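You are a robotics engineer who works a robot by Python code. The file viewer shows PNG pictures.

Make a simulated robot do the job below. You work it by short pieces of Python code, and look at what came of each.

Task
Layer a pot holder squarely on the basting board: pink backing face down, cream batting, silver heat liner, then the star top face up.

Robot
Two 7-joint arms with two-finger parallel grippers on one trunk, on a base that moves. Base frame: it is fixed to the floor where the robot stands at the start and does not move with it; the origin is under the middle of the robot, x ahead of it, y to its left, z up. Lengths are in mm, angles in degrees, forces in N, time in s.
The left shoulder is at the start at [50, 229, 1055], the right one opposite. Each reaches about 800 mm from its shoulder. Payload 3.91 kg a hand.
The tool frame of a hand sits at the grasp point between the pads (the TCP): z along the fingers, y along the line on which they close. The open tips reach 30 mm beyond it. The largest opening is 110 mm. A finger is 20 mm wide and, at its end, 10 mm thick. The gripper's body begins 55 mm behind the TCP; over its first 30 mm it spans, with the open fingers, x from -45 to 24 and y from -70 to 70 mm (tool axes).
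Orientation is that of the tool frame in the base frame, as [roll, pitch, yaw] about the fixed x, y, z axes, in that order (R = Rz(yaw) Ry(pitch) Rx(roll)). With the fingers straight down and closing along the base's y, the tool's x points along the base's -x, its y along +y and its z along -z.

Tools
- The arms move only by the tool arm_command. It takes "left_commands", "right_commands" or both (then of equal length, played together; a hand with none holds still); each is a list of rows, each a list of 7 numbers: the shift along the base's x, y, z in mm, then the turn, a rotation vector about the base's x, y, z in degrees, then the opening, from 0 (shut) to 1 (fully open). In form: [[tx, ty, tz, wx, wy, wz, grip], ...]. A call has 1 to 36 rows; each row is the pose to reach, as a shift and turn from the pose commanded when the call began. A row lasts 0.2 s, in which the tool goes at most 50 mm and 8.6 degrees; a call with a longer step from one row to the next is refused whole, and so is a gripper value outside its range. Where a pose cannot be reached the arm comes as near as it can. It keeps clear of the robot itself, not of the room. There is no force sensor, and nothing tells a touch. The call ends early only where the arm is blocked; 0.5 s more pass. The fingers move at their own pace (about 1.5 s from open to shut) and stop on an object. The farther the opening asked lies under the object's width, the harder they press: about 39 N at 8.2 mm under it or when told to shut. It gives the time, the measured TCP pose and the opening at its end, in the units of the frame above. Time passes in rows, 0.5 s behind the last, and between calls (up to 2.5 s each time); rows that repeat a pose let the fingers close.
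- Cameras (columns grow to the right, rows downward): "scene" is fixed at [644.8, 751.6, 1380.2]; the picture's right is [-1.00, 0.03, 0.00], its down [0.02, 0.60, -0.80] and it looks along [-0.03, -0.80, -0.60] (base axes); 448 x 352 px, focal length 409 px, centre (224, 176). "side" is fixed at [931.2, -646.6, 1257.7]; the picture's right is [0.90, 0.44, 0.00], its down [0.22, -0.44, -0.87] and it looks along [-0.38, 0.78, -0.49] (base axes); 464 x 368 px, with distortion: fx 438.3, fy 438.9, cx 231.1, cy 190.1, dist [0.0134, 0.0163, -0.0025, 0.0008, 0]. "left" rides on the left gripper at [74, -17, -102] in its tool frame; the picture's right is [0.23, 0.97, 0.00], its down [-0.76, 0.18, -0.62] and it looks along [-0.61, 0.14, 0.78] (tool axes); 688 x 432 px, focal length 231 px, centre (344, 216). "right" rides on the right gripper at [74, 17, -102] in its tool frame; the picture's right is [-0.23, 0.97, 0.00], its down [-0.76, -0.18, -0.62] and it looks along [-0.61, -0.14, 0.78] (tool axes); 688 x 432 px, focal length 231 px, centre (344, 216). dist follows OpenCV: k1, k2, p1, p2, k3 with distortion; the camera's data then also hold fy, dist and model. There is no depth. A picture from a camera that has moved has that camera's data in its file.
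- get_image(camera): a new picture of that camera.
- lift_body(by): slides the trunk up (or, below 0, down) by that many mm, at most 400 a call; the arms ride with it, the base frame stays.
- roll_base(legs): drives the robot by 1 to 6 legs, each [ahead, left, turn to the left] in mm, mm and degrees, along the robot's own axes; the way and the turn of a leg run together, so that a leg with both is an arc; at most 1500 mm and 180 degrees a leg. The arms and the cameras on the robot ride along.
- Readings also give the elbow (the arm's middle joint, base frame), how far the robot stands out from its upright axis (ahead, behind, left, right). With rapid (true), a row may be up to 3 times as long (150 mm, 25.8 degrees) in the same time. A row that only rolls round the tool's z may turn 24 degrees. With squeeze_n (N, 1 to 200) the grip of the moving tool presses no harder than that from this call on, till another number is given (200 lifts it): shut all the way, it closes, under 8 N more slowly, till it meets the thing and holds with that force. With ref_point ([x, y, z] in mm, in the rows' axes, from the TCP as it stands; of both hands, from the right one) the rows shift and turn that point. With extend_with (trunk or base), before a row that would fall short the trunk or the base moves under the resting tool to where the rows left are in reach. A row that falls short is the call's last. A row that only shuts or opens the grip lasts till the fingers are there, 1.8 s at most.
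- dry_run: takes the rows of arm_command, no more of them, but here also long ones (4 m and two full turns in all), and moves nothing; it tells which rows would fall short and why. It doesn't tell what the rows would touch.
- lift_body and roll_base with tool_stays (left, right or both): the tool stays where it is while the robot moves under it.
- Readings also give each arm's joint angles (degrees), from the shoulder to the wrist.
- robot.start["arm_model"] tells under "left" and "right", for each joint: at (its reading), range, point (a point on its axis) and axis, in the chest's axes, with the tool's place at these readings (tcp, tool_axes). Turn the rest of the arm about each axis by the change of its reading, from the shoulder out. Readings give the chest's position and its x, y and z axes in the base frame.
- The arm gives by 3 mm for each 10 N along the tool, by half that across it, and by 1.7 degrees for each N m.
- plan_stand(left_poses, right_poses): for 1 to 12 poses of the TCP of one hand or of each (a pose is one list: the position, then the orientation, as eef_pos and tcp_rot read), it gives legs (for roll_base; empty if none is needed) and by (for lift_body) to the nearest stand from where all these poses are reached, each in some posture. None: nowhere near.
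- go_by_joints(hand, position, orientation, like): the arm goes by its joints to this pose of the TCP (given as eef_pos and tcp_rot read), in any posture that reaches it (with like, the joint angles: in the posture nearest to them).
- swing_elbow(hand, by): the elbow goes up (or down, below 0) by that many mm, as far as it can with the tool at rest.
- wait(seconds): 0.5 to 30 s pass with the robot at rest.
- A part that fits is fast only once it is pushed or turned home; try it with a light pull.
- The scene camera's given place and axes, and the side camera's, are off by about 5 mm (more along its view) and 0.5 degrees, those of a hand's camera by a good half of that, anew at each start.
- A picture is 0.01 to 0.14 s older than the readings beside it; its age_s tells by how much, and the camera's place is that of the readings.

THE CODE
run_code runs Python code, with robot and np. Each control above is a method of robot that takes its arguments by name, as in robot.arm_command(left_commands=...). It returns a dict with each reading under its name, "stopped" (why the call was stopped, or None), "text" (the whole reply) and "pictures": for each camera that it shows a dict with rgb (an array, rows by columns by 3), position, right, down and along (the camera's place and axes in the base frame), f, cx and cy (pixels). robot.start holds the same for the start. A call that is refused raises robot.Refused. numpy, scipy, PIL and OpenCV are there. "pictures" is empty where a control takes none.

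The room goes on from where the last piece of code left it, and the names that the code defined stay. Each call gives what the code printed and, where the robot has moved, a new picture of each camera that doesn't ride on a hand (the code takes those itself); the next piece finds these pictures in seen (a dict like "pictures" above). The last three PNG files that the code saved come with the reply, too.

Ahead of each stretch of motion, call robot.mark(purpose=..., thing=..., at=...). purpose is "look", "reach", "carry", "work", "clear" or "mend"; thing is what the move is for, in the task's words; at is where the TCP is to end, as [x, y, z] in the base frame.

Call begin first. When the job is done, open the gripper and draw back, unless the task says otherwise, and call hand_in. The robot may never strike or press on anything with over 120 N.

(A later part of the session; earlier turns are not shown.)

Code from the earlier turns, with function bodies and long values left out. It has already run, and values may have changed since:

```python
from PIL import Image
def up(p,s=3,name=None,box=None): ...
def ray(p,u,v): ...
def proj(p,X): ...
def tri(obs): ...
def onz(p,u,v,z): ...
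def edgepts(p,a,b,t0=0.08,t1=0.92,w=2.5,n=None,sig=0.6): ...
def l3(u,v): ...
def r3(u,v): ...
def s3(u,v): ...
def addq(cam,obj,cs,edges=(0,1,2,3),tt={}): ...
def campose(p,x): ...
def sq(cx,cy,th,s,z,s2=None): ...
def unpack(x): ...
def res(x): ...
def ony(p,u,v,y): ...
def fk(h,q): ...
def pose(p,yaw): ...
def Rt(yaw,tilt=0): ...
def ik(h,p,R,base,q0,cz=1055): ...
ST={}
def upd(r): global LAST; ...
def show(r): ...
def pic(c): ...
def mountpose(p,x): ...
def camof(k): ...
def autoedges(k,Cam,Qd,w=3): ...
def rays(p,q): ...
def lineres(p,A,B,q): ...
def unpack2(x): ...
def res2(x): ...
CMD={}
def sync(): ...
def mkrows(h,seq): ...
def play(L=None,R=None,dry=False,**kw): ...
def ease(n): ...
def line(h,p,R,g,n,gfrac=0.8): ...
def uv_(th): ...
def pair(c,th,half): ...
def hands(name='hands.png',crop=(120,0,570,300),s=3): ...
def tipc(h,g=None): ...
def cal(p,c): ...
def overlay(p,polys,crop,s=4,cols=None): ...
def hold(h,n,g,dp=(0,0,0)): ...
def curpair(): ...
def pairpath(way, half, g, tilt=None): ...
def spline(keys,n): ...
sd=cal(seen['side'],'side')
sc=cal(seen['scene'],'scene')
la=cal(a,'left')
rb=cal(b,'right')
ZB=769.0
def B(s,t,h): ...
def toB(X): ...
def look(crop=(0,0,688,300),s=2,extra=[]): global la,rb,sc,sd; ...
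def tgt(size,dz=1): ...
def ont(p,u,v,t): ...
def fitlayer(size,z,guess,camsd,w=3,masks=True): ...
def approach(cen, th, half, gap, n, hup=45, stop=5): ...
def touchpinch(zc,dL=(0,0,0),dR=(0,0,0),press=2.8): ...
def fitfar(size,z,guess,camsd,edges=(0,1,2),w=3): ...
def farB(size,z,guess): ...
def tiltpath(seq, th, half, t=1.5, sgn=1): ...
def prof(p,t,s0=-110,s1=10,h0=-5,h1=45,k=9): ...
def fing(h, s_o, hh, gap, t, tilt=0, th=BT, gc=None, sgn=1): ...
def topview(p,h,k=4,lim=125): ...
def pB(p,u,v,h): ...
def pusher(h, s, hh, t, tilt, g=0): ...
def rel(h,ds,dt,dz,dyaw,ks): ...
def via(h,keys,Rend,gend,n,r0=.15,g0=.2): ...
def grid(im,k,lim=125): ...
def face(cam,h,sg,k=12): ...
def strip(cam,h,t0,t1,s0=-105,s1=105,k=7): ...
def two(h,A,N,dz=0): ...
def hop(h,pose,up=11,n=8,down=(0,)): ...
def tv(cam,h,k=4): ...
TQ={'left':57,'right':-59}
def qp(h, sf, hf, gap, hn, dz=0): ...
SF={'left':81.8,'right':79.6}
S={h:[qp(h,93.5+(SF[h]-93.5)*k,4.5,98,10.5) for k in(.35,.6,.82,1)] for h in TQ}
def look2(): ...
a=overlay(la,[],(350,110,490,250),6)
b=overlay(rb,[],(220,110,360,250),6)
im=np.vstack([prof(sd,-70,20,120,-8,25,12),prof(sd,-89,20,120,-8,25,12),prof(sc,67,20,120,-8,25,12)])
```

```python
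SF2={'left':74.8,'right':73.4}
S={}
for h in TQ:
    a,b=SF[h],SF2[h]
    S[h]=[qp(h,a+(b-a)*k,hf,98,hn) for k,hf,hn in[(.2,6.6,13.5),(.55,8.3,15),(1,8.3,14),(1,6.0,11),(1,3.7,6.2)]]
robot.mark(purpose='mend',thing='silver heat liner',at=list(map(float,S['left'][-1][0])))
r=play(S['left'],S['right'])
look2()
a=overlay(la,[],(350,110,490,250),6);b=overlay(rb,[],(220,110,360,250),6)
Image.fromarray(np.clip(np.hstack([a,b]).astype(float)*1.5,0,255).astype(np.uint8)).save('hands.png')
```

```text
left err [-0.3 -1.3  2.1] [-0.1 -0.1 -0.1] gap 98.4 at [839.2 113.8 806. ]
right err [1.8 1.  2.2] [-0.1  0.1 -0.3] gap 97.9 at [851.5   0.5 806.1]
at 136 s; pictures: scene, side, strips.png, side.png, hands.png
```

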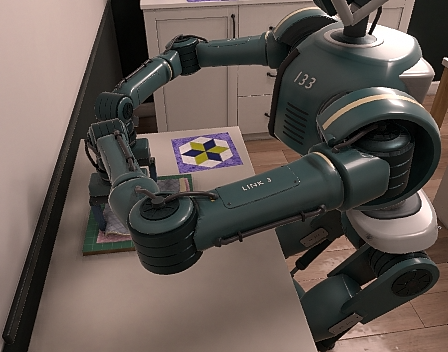

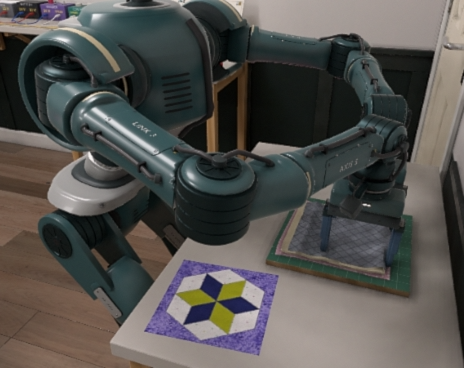

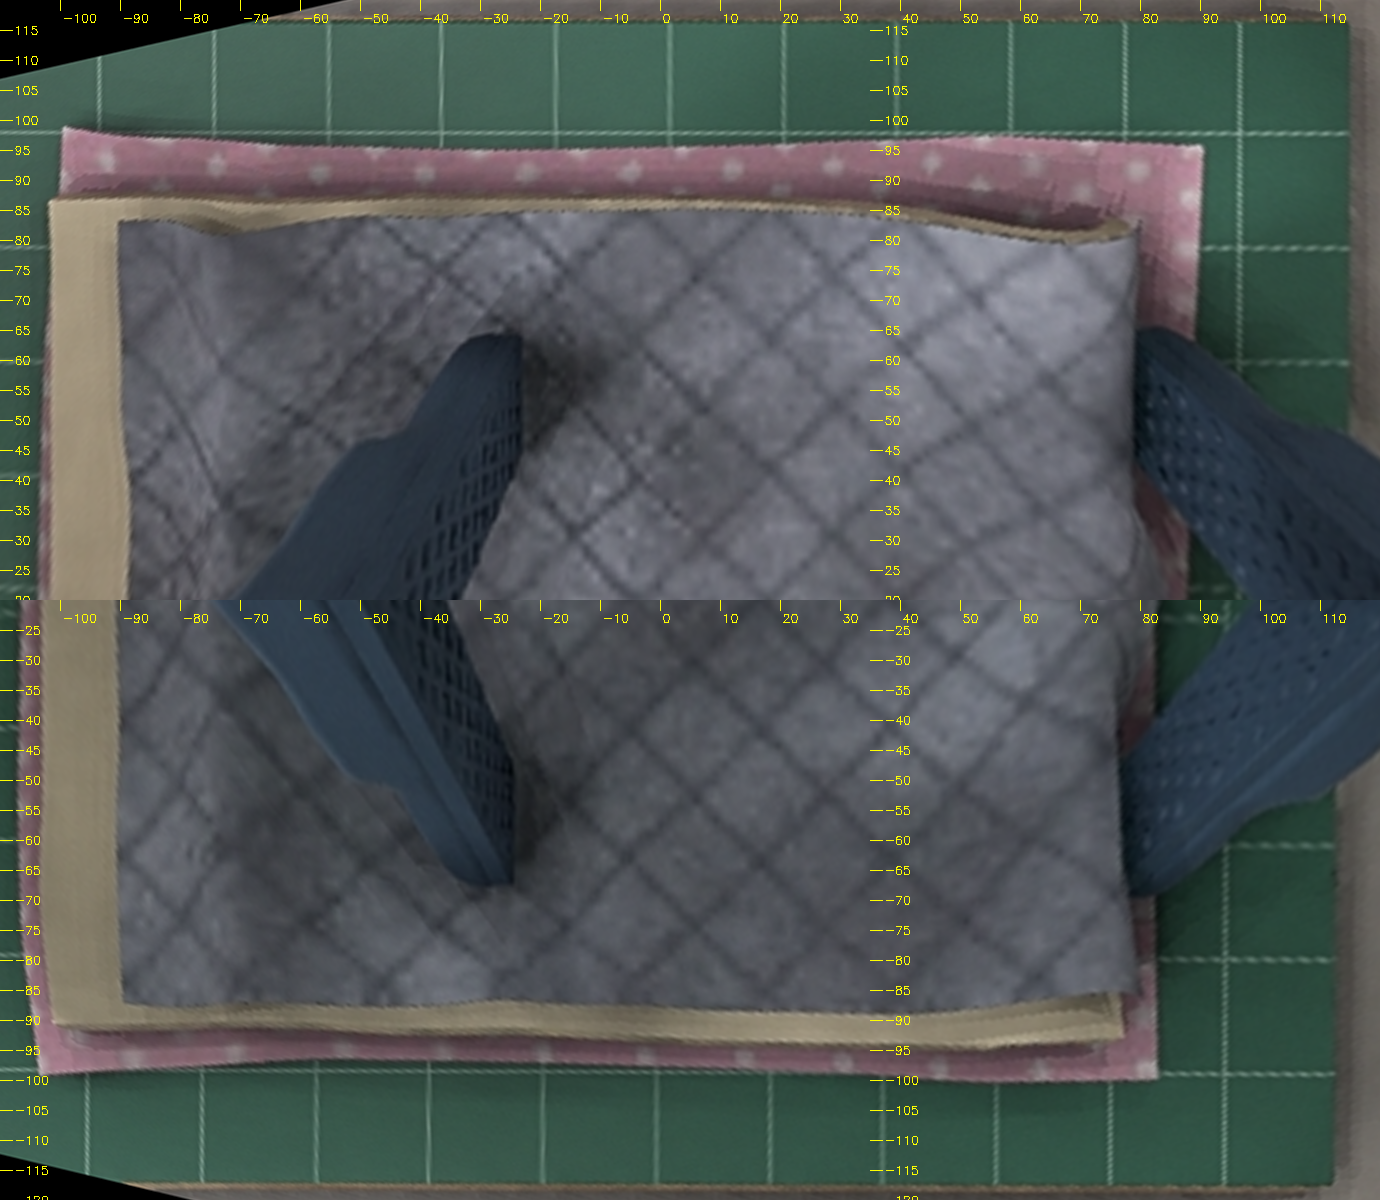

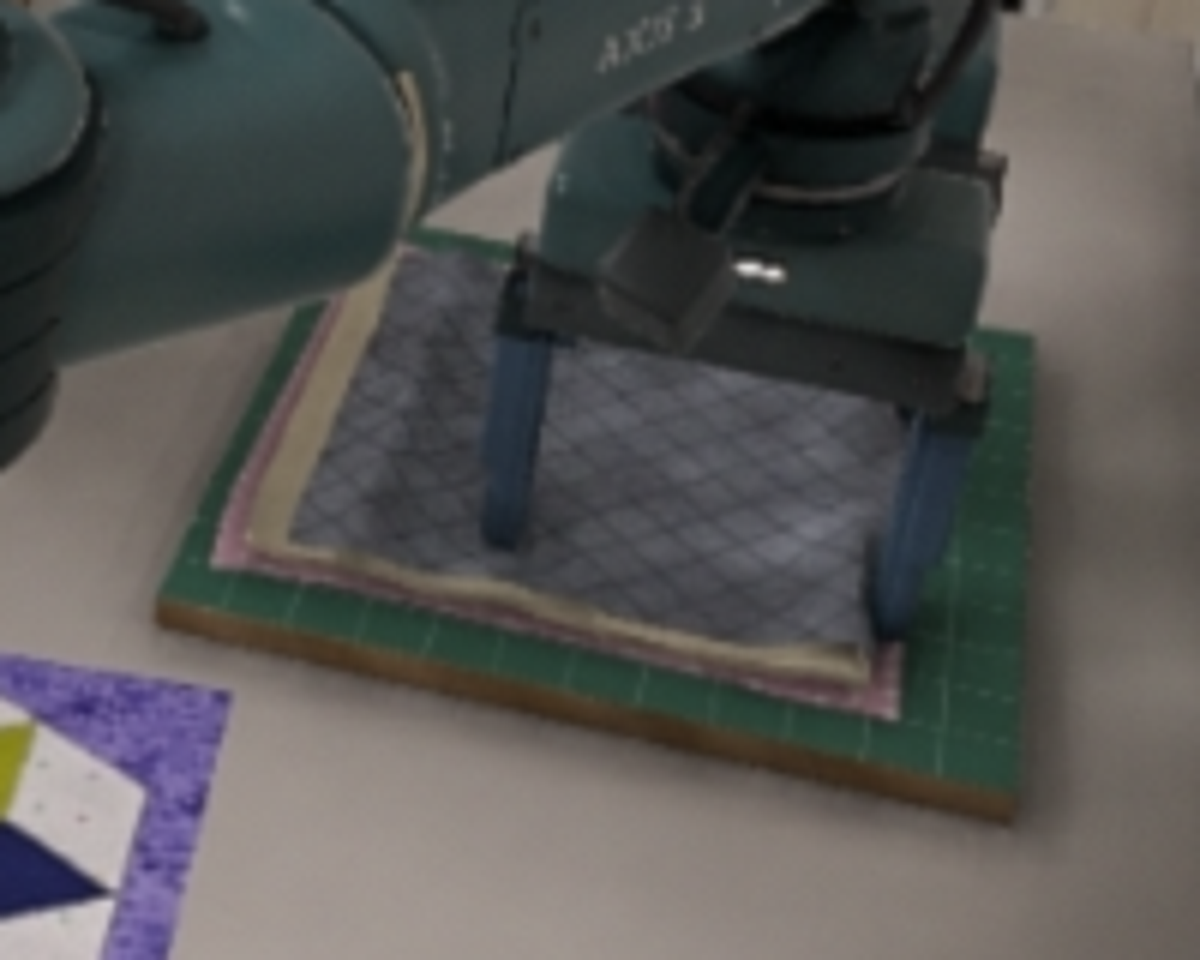

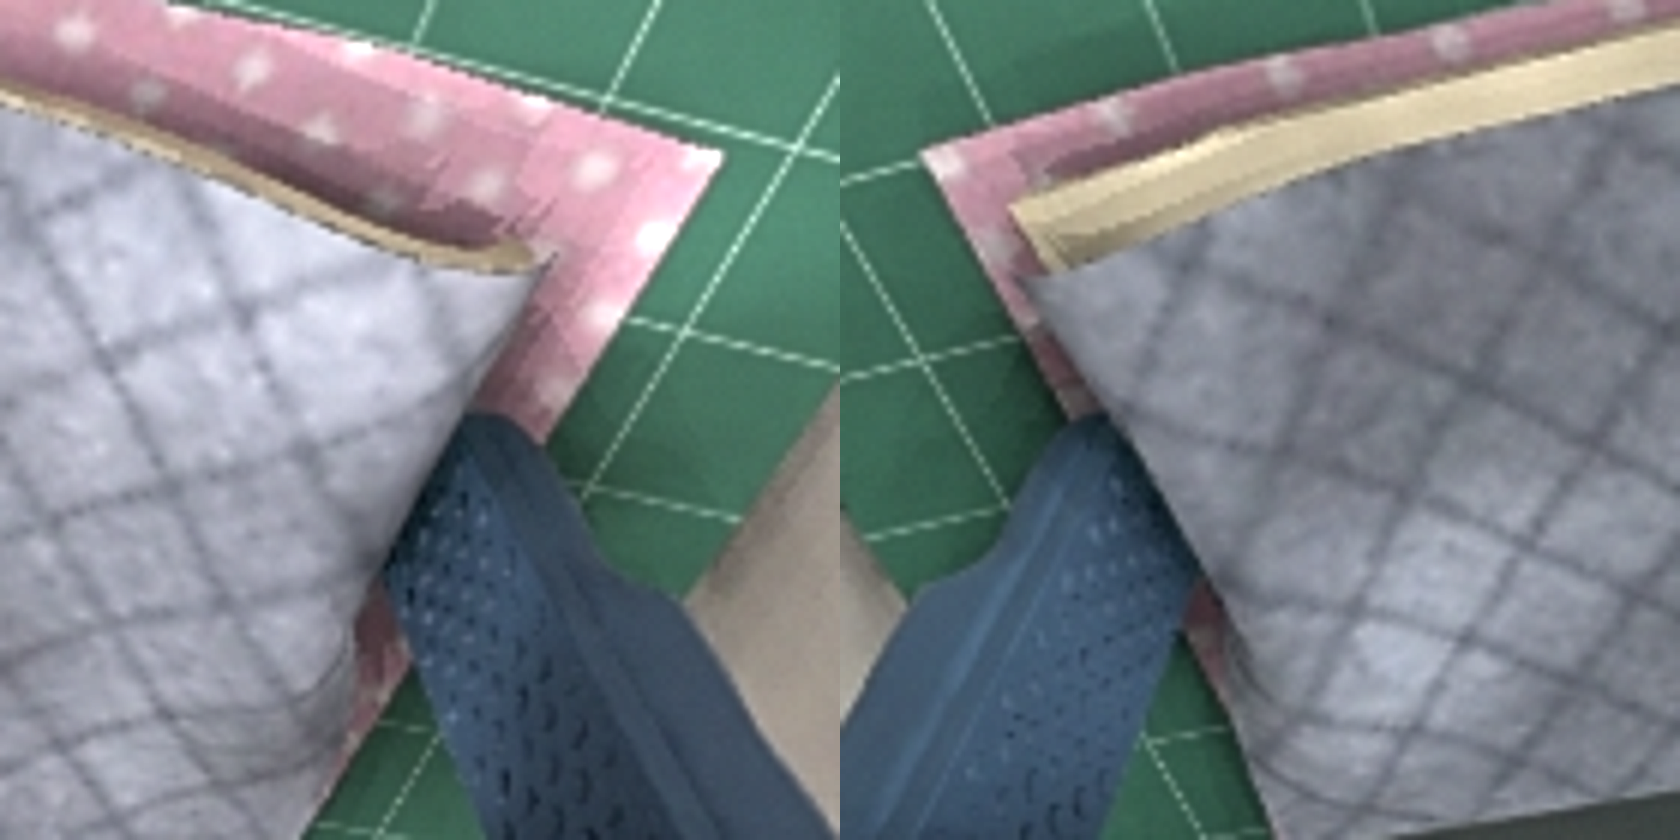

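```python
DS={'left':5.5,'right':8.0}
S={}
for h in TQ:
    a=SF2[h];d=DS[h]
    S[h]=[qp(h,a,1.2,98,6.2)]+[qp(h,a+d*k,1.2,98,6.2) for k in(.3,.7,1)]+[qp(h,a+d,5,98,6.6),qp(h,a+d+4,8,102,6.8),qp(h,a+d+8,10,106,7),qp(h,a+d+12,11,110,7)]
robot.mark(purpose='mend',thing='pot holder layers',at=list(map(float,S['left'][-1][0])))
r=play(S['left'],S['right'])
look2()
```

```text
left err [-0.  -1.8  1.8] [-0.1  0.4  0.1] gap 110.0 at [849.3 114.2 809.8]
right err [ 0.5 -0.1  0.6] [0.3 0.2 0. ] gap 109.9 at [862.4   0.6 808.6]
at 139 s; pictures: scene, side, strips.png, hands.png, side.png
```

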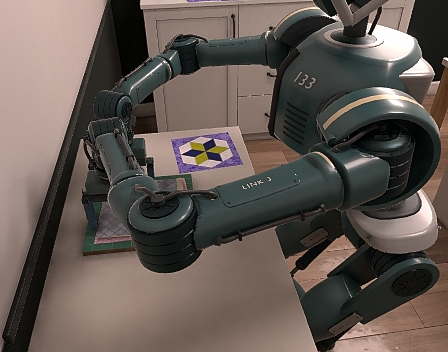

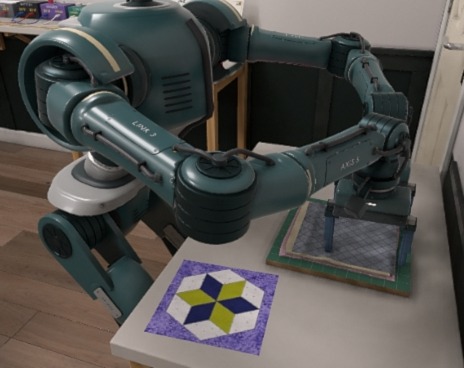

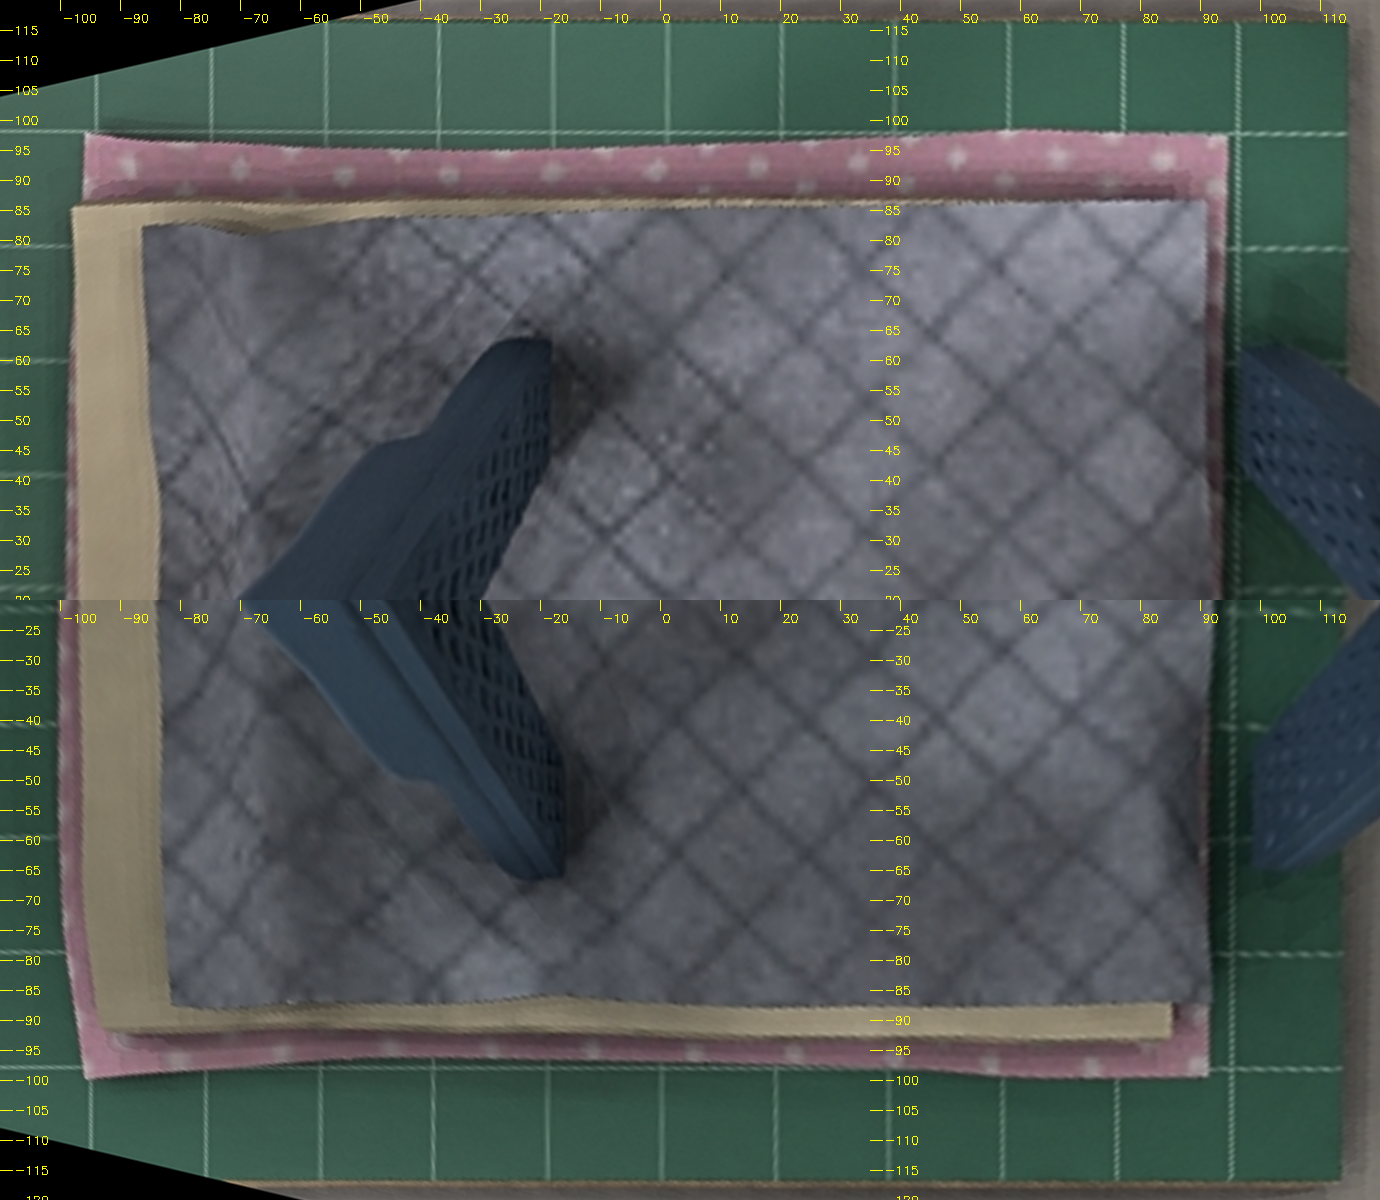

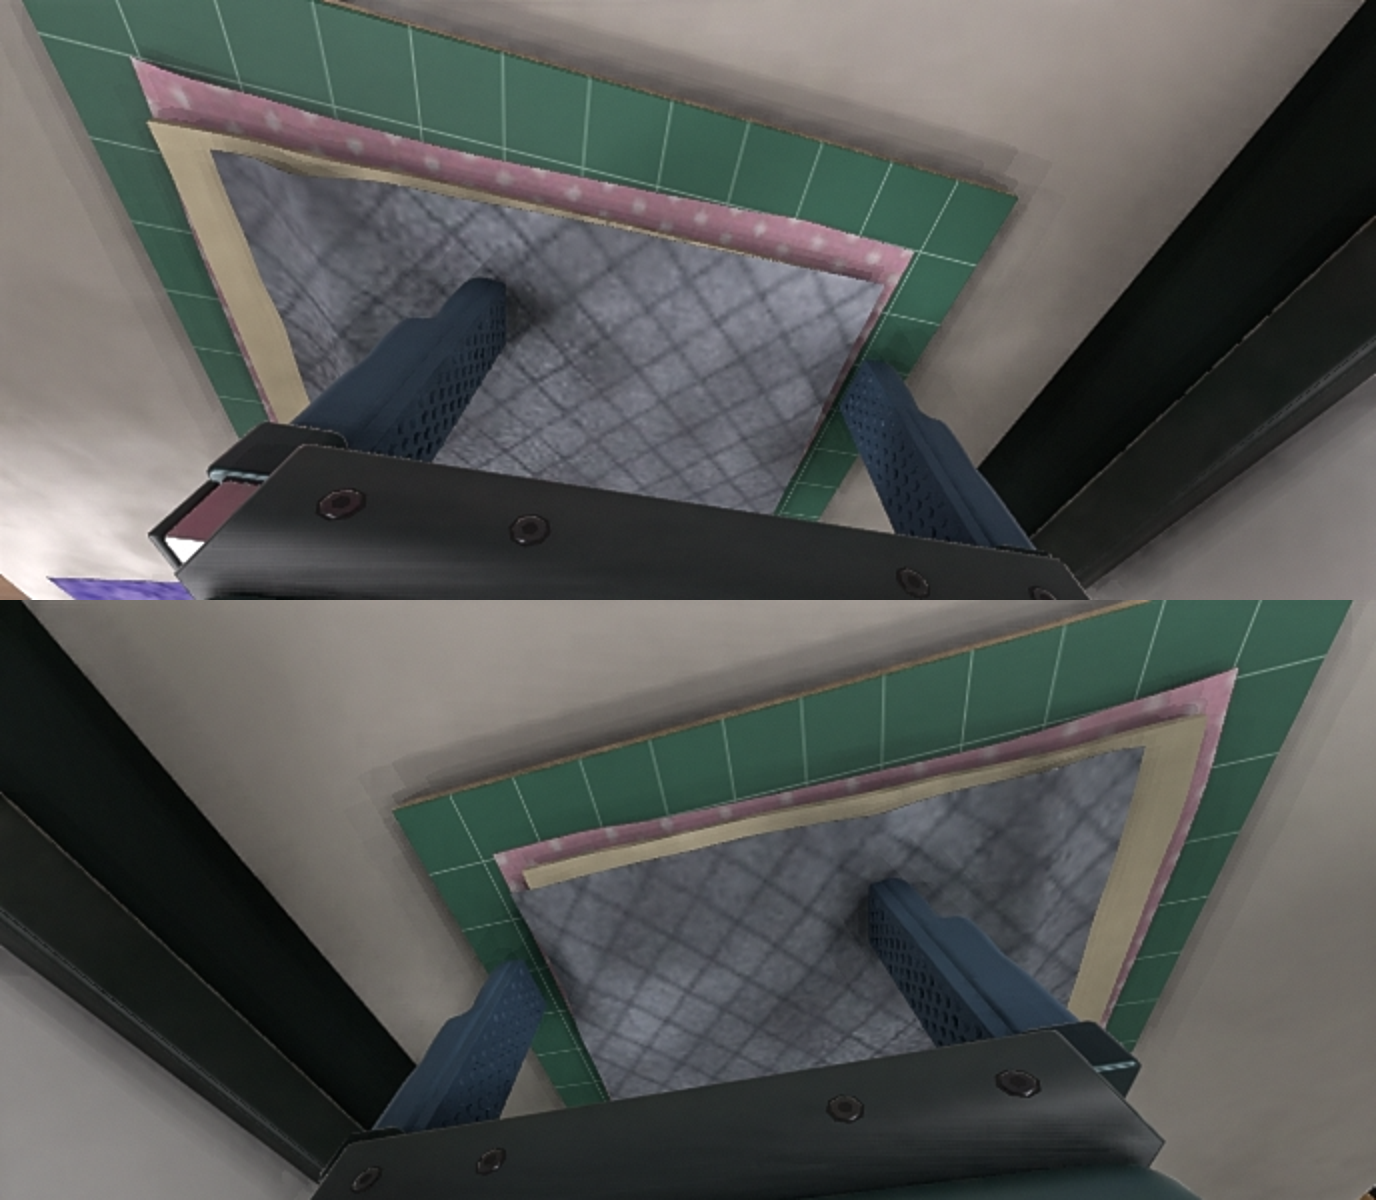

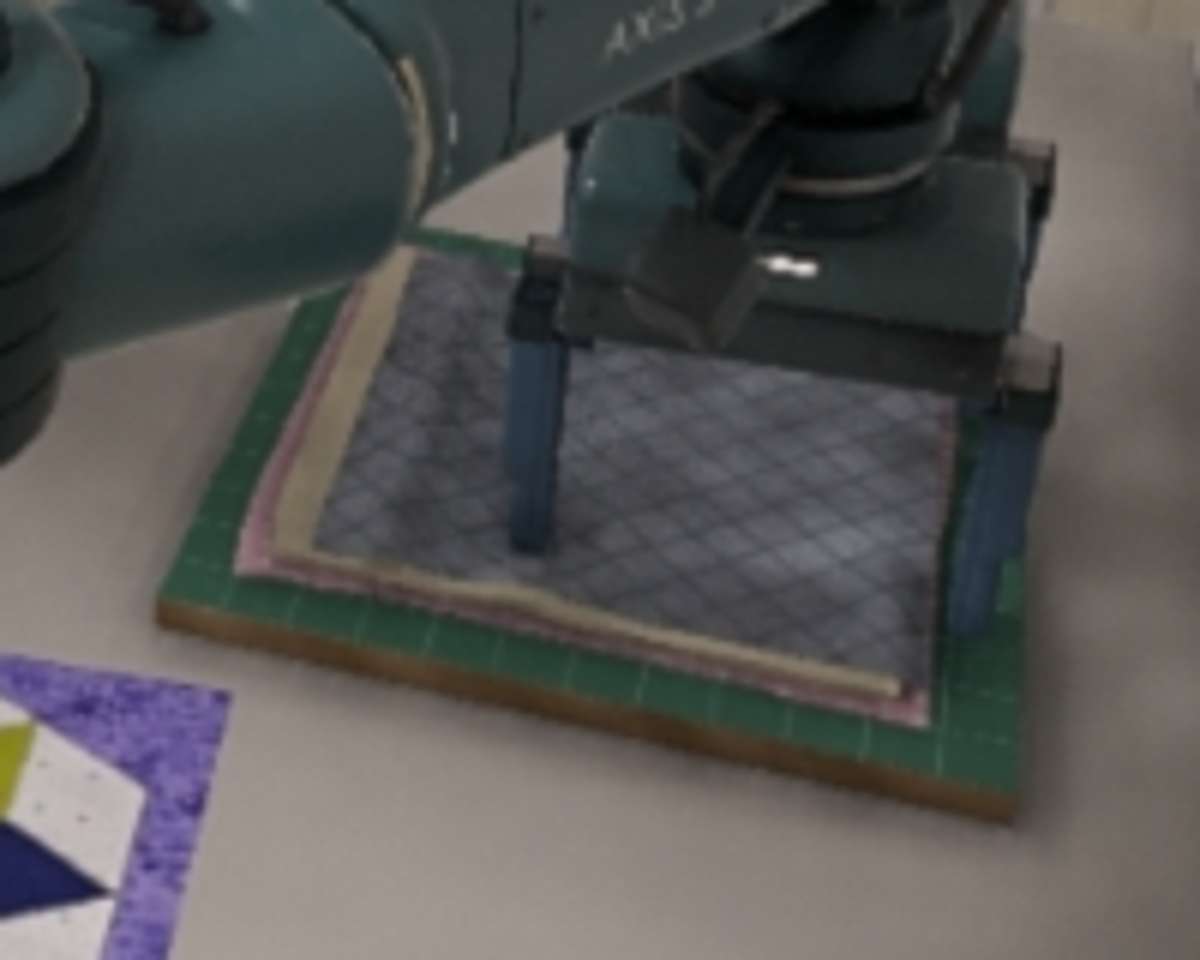

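```python
SC=np.array([678.41,-190.13,0]);STH=11.7
u_,v_=uv_(STH)
cenS=SC+u_*(85.05-27.5)+[0,0,790.7]
L_,R_=approach(cenS,STH,71,38,15,hup=32,stop=14)
print(np.array([x[0] for x in L_]).round(0))
print(play(L_,R_,dry=True)[:400])
```

```text
[[ 849.  116.  820.]
 [ 846.  111.  827.]
 [ 837.   92.  832.]
 [ 826.   73.  835.]
 [ 816.   55.  837.]
 [ 805.   36.  839.]
 [ 793.   17.  840.]
 [ 781.   -3.  840.]
 [ 769.  -23.  839.]
 [ 757.  -43.  836.]
 [ 746.  -61.  832.]
 [ 737.  -77.  828.]
 [ 730.  -91.  823.]
 [ 724. -101.  813.]
 [ 720. -109.  805.]]
every row is in reach
at 139 s; pictures: scene, side
```

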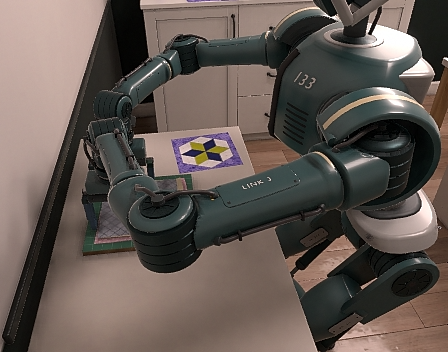

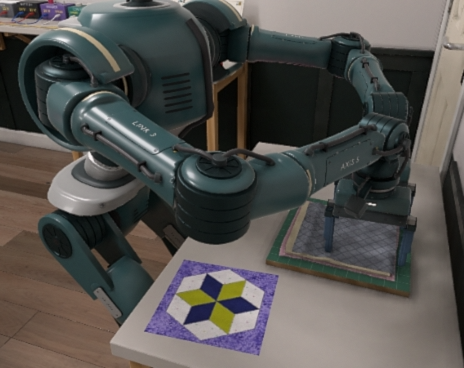

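```python
robot.mark(purpose='reach',thing='star top',at=list(map(float,L_[-1][0])))
r=play(L_,R_);show(r)
qs=sq(678.41,-190.13,11.7,170.1,757.8)
look(crop=(0,0,688,300),s=2,extra=[qs])
g=fitfar(170.1,757.8,[678.41,-190.13,11.7],{'l':la,'r':rb},edges=(0,1,2,3));print(g)
for k,c in (('l',la),('r',rb)):
    try: print(k,fitfar(170.1,757.8,[678.41,-190.13,11.7],{k:c},edges=(0,1,2,3)))
    except Exception as e: print(e)
Image.fromarray(np.vstack([overlay(p,[qs],(0,0,688,300),2) for p in(la,rb)])).save('hands.png')
```

```text
left err [ 0.6 -0.8  1. ] [ 0.3 -0.  -0.2] gap 37.7 at [ 721.  -109.7  805.7]
right err [ 1.3  0.5 -0.3] [ 0.1  0.  -0.1] gap 38.4 at [ 750.5 -247.5  804.4]
stopped None t 142.6 base [377.5, 51.0, 1.2] chest [377.3, 53.2, 1050.1]
left [721.0, -109.7, 805.7] [179.9, -0.3, 101.5] 37.7 [83.0, -15.4, -93.6, 78.3, 83.8, -87.2, 14.3] [714.5, 190.8, 1014.7]
right [750.5, -247.5, 804.4] [180.0, 0.1, -78.4] 38.4 [76.7, 73.7, -86.2, 122.1, 82.1, -84.3, -51.6] [544.7, -464.1, 1027.1]
[ 679.65 -189.98   11.51]
l [ 680.12 -190.4    11.94]
r [ 678.72 -189.96   11.73]
at 143 s; pictures: scene, side, side.png, scene.png, hands.png
```

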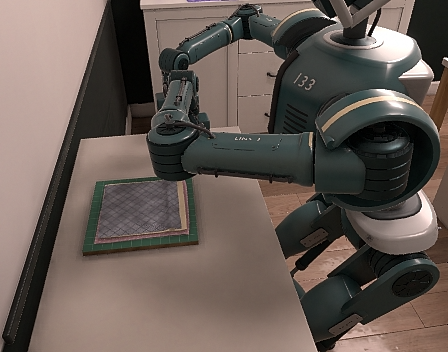

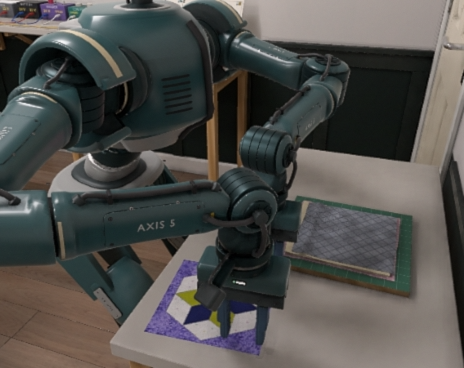

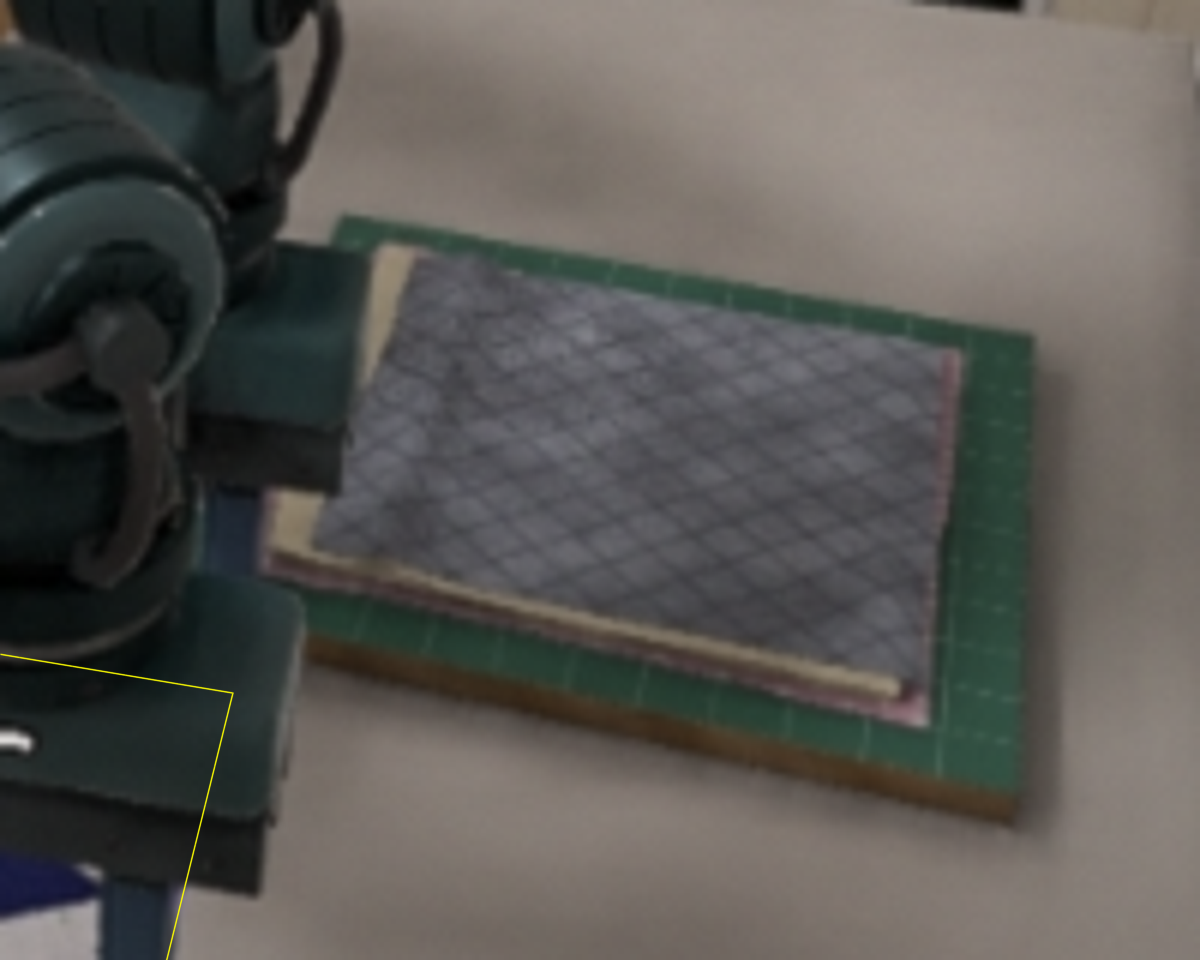

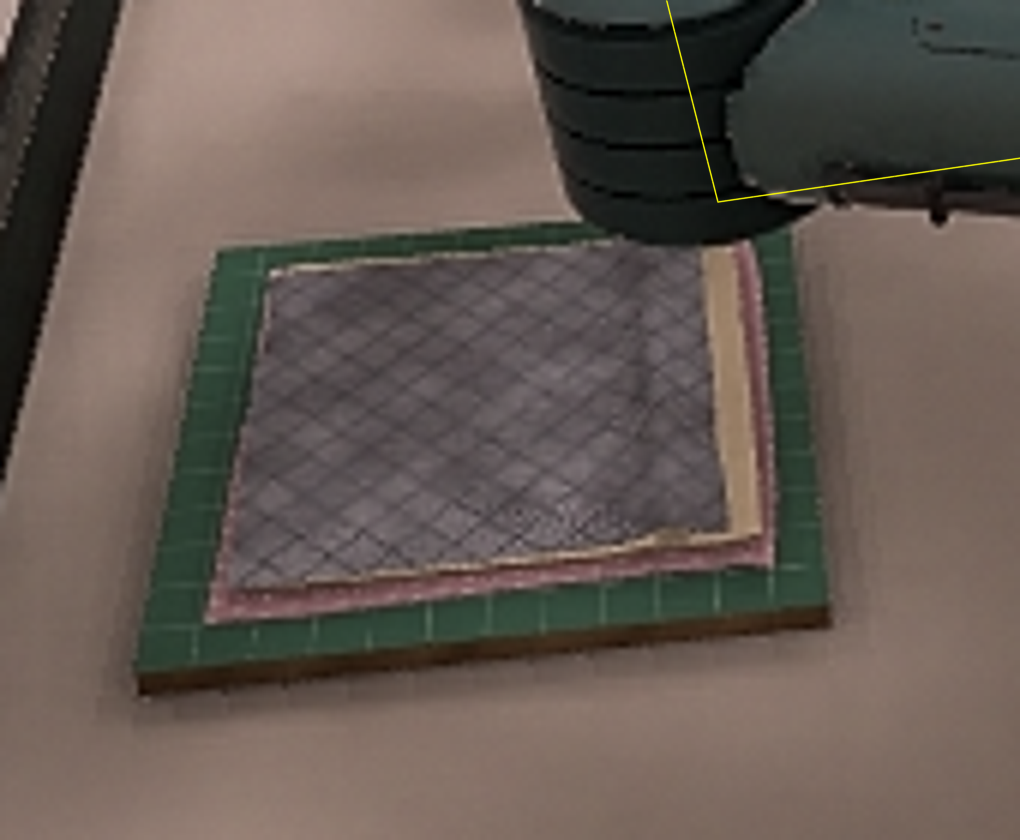

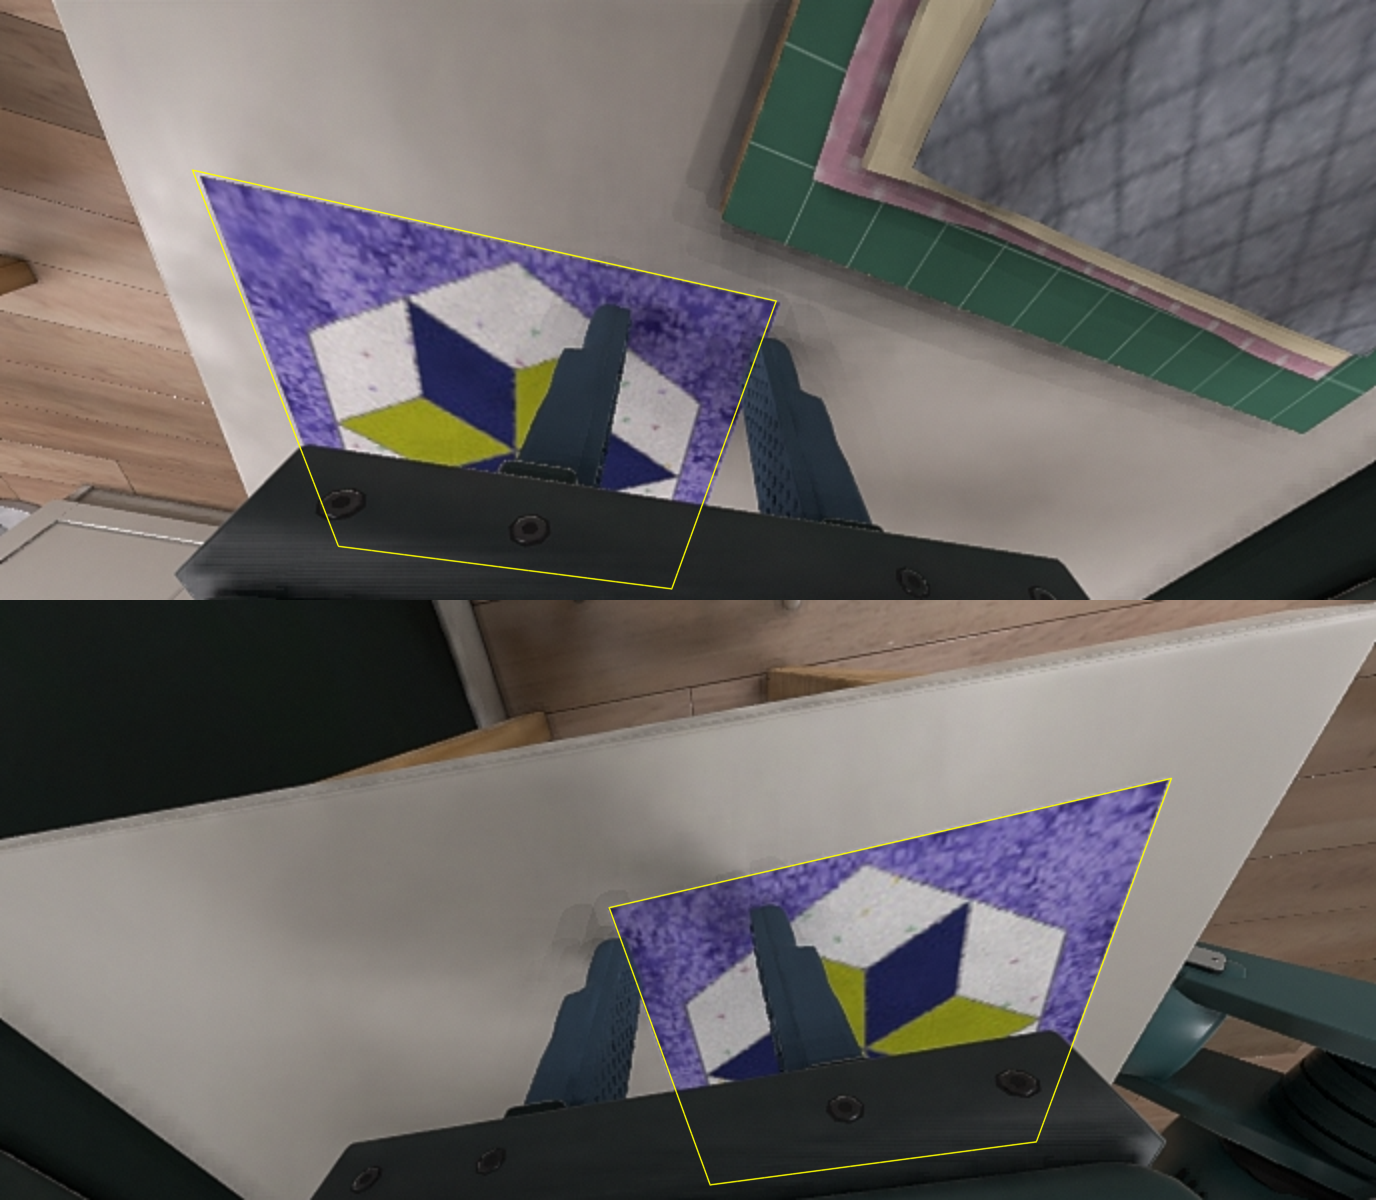

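```python
def star_xy(X): d=np.array(X)-SC;return np.round([d@u_,d@v_],1)
a=overlay(la,tipc('left'),(280,130,420,230),6);b=overlay(rb,tipc('right'),(280,130,420,230),6)
Image.fromarray(np.clip(np.hstack([a,b]).astype(float)*1.3,0,255).astype(np.uint8)).save('z.png')
print('L outer',star_xy(onz(la,382.5,169,ST['left']['p'][2]-30)),'inner',star_xy(onz(la,314.5,154.5,ST['left']['p'][2]-30)),'corner',star_xy(onz(la,388,150.5,757.8)))
print('R outer',star_xy(onz(rb,311,170,ST['right']['p'][2]-30)),'inner',star_xy(onz(rb,375.5,154.5,ST['right']['p'][2]-30)),'corner',star_xy(onz(rb,305,154,757.8)))
for k,cm in(('side',sd),('scene',sc)): print(k)
print('pink',farB(199.1,ZB+1,(-3,-1,0)))
Image.fromarray(np.hstack([tv(sd,5),tv(sc,5)])).save('tv.png')
```

```text
L outer [80.5 79.7] inner [39.  79.8] corner [85. 85.]
R outer [ 80.1 -80.3] inner [ 38.6 -81.2] corner [ 84.8 -84.9]
side
scene
pink [-5.11  0.82 -0.82]
at 143 s; pictures: z.png, tv.png
```

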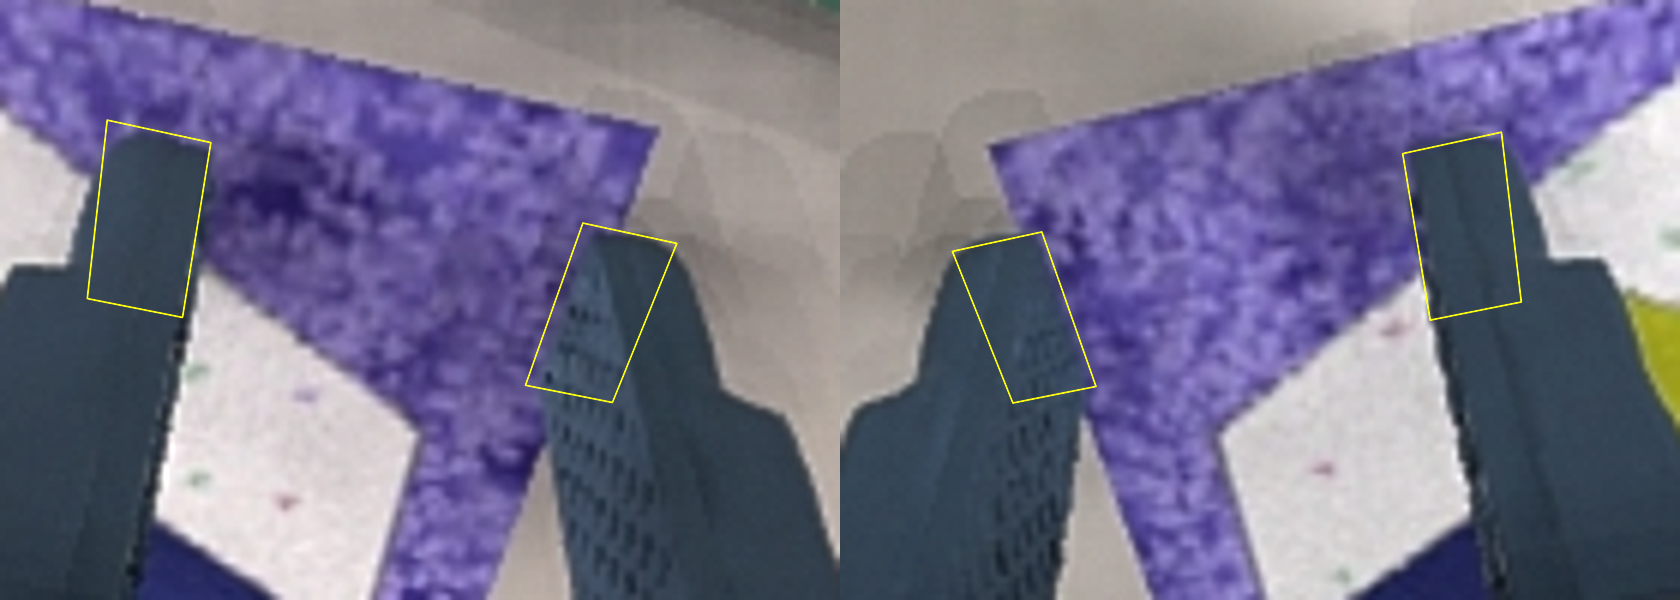

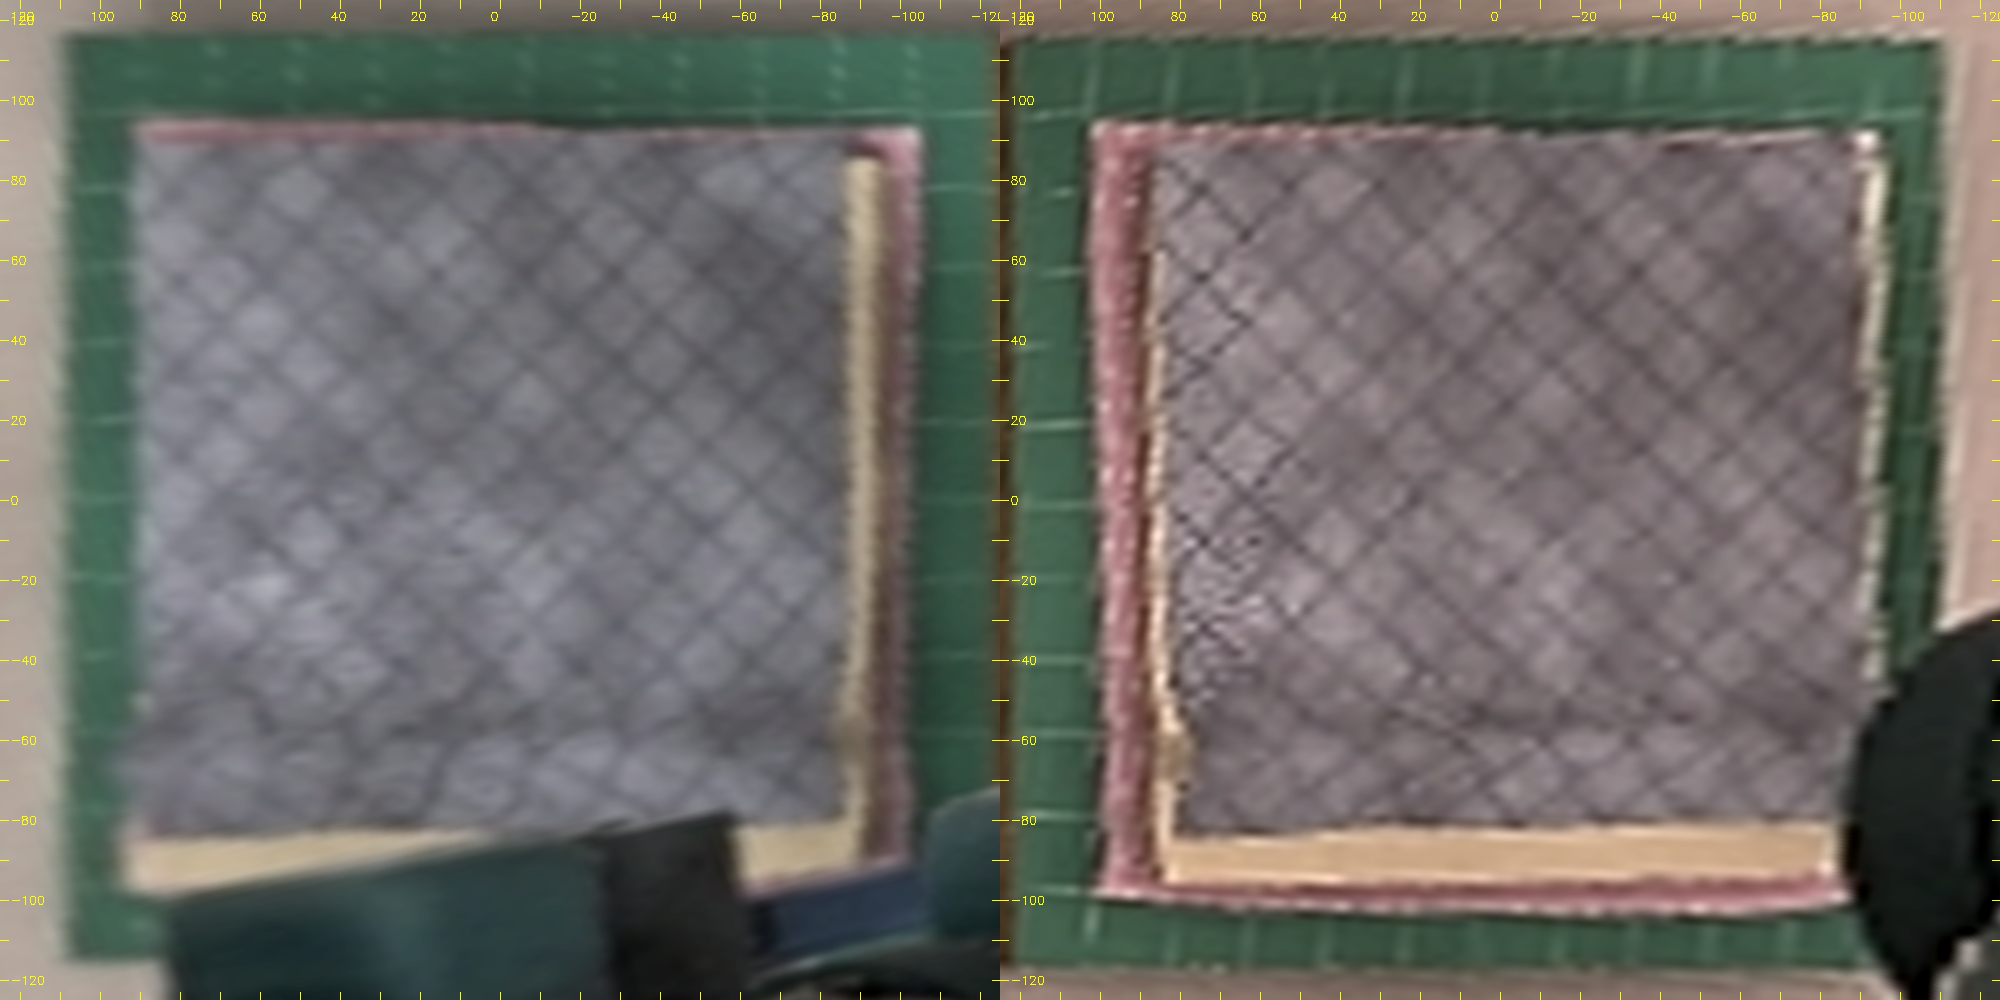

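```python
robot.mark(purpose='reach',thing='star top',at=[float(CMD['left']['p'][0]),float(CMD['left']['p'][1]),788.0])
r=touchpinch(790.7,-1.6*u_,-1.9*u_)
look(crop=(0,0,688,300),s=2,extra=[qs])
Image.fromarray(overlay(sd,[],(130,230,330,368),6)).save('side.png')
Image.fromarray(np.vstack([overlay(p,[qs],(0,0,688,300),2) for p in(la,rb)])).save('hands.png')
```

```text
left err [-1.4 -1.7  4.3] [-0.   0.1 -0.2] gap 8.9 at [ 717.4 -111.   792.2]
right err [1.2 1.2 3.7] [-0.2 -0.1  0.1] gap 9.0 at [ 748.5 -247.2  791.6]
at 150 s; pictures: scene, side, scene.png, side.png, hands.png
```

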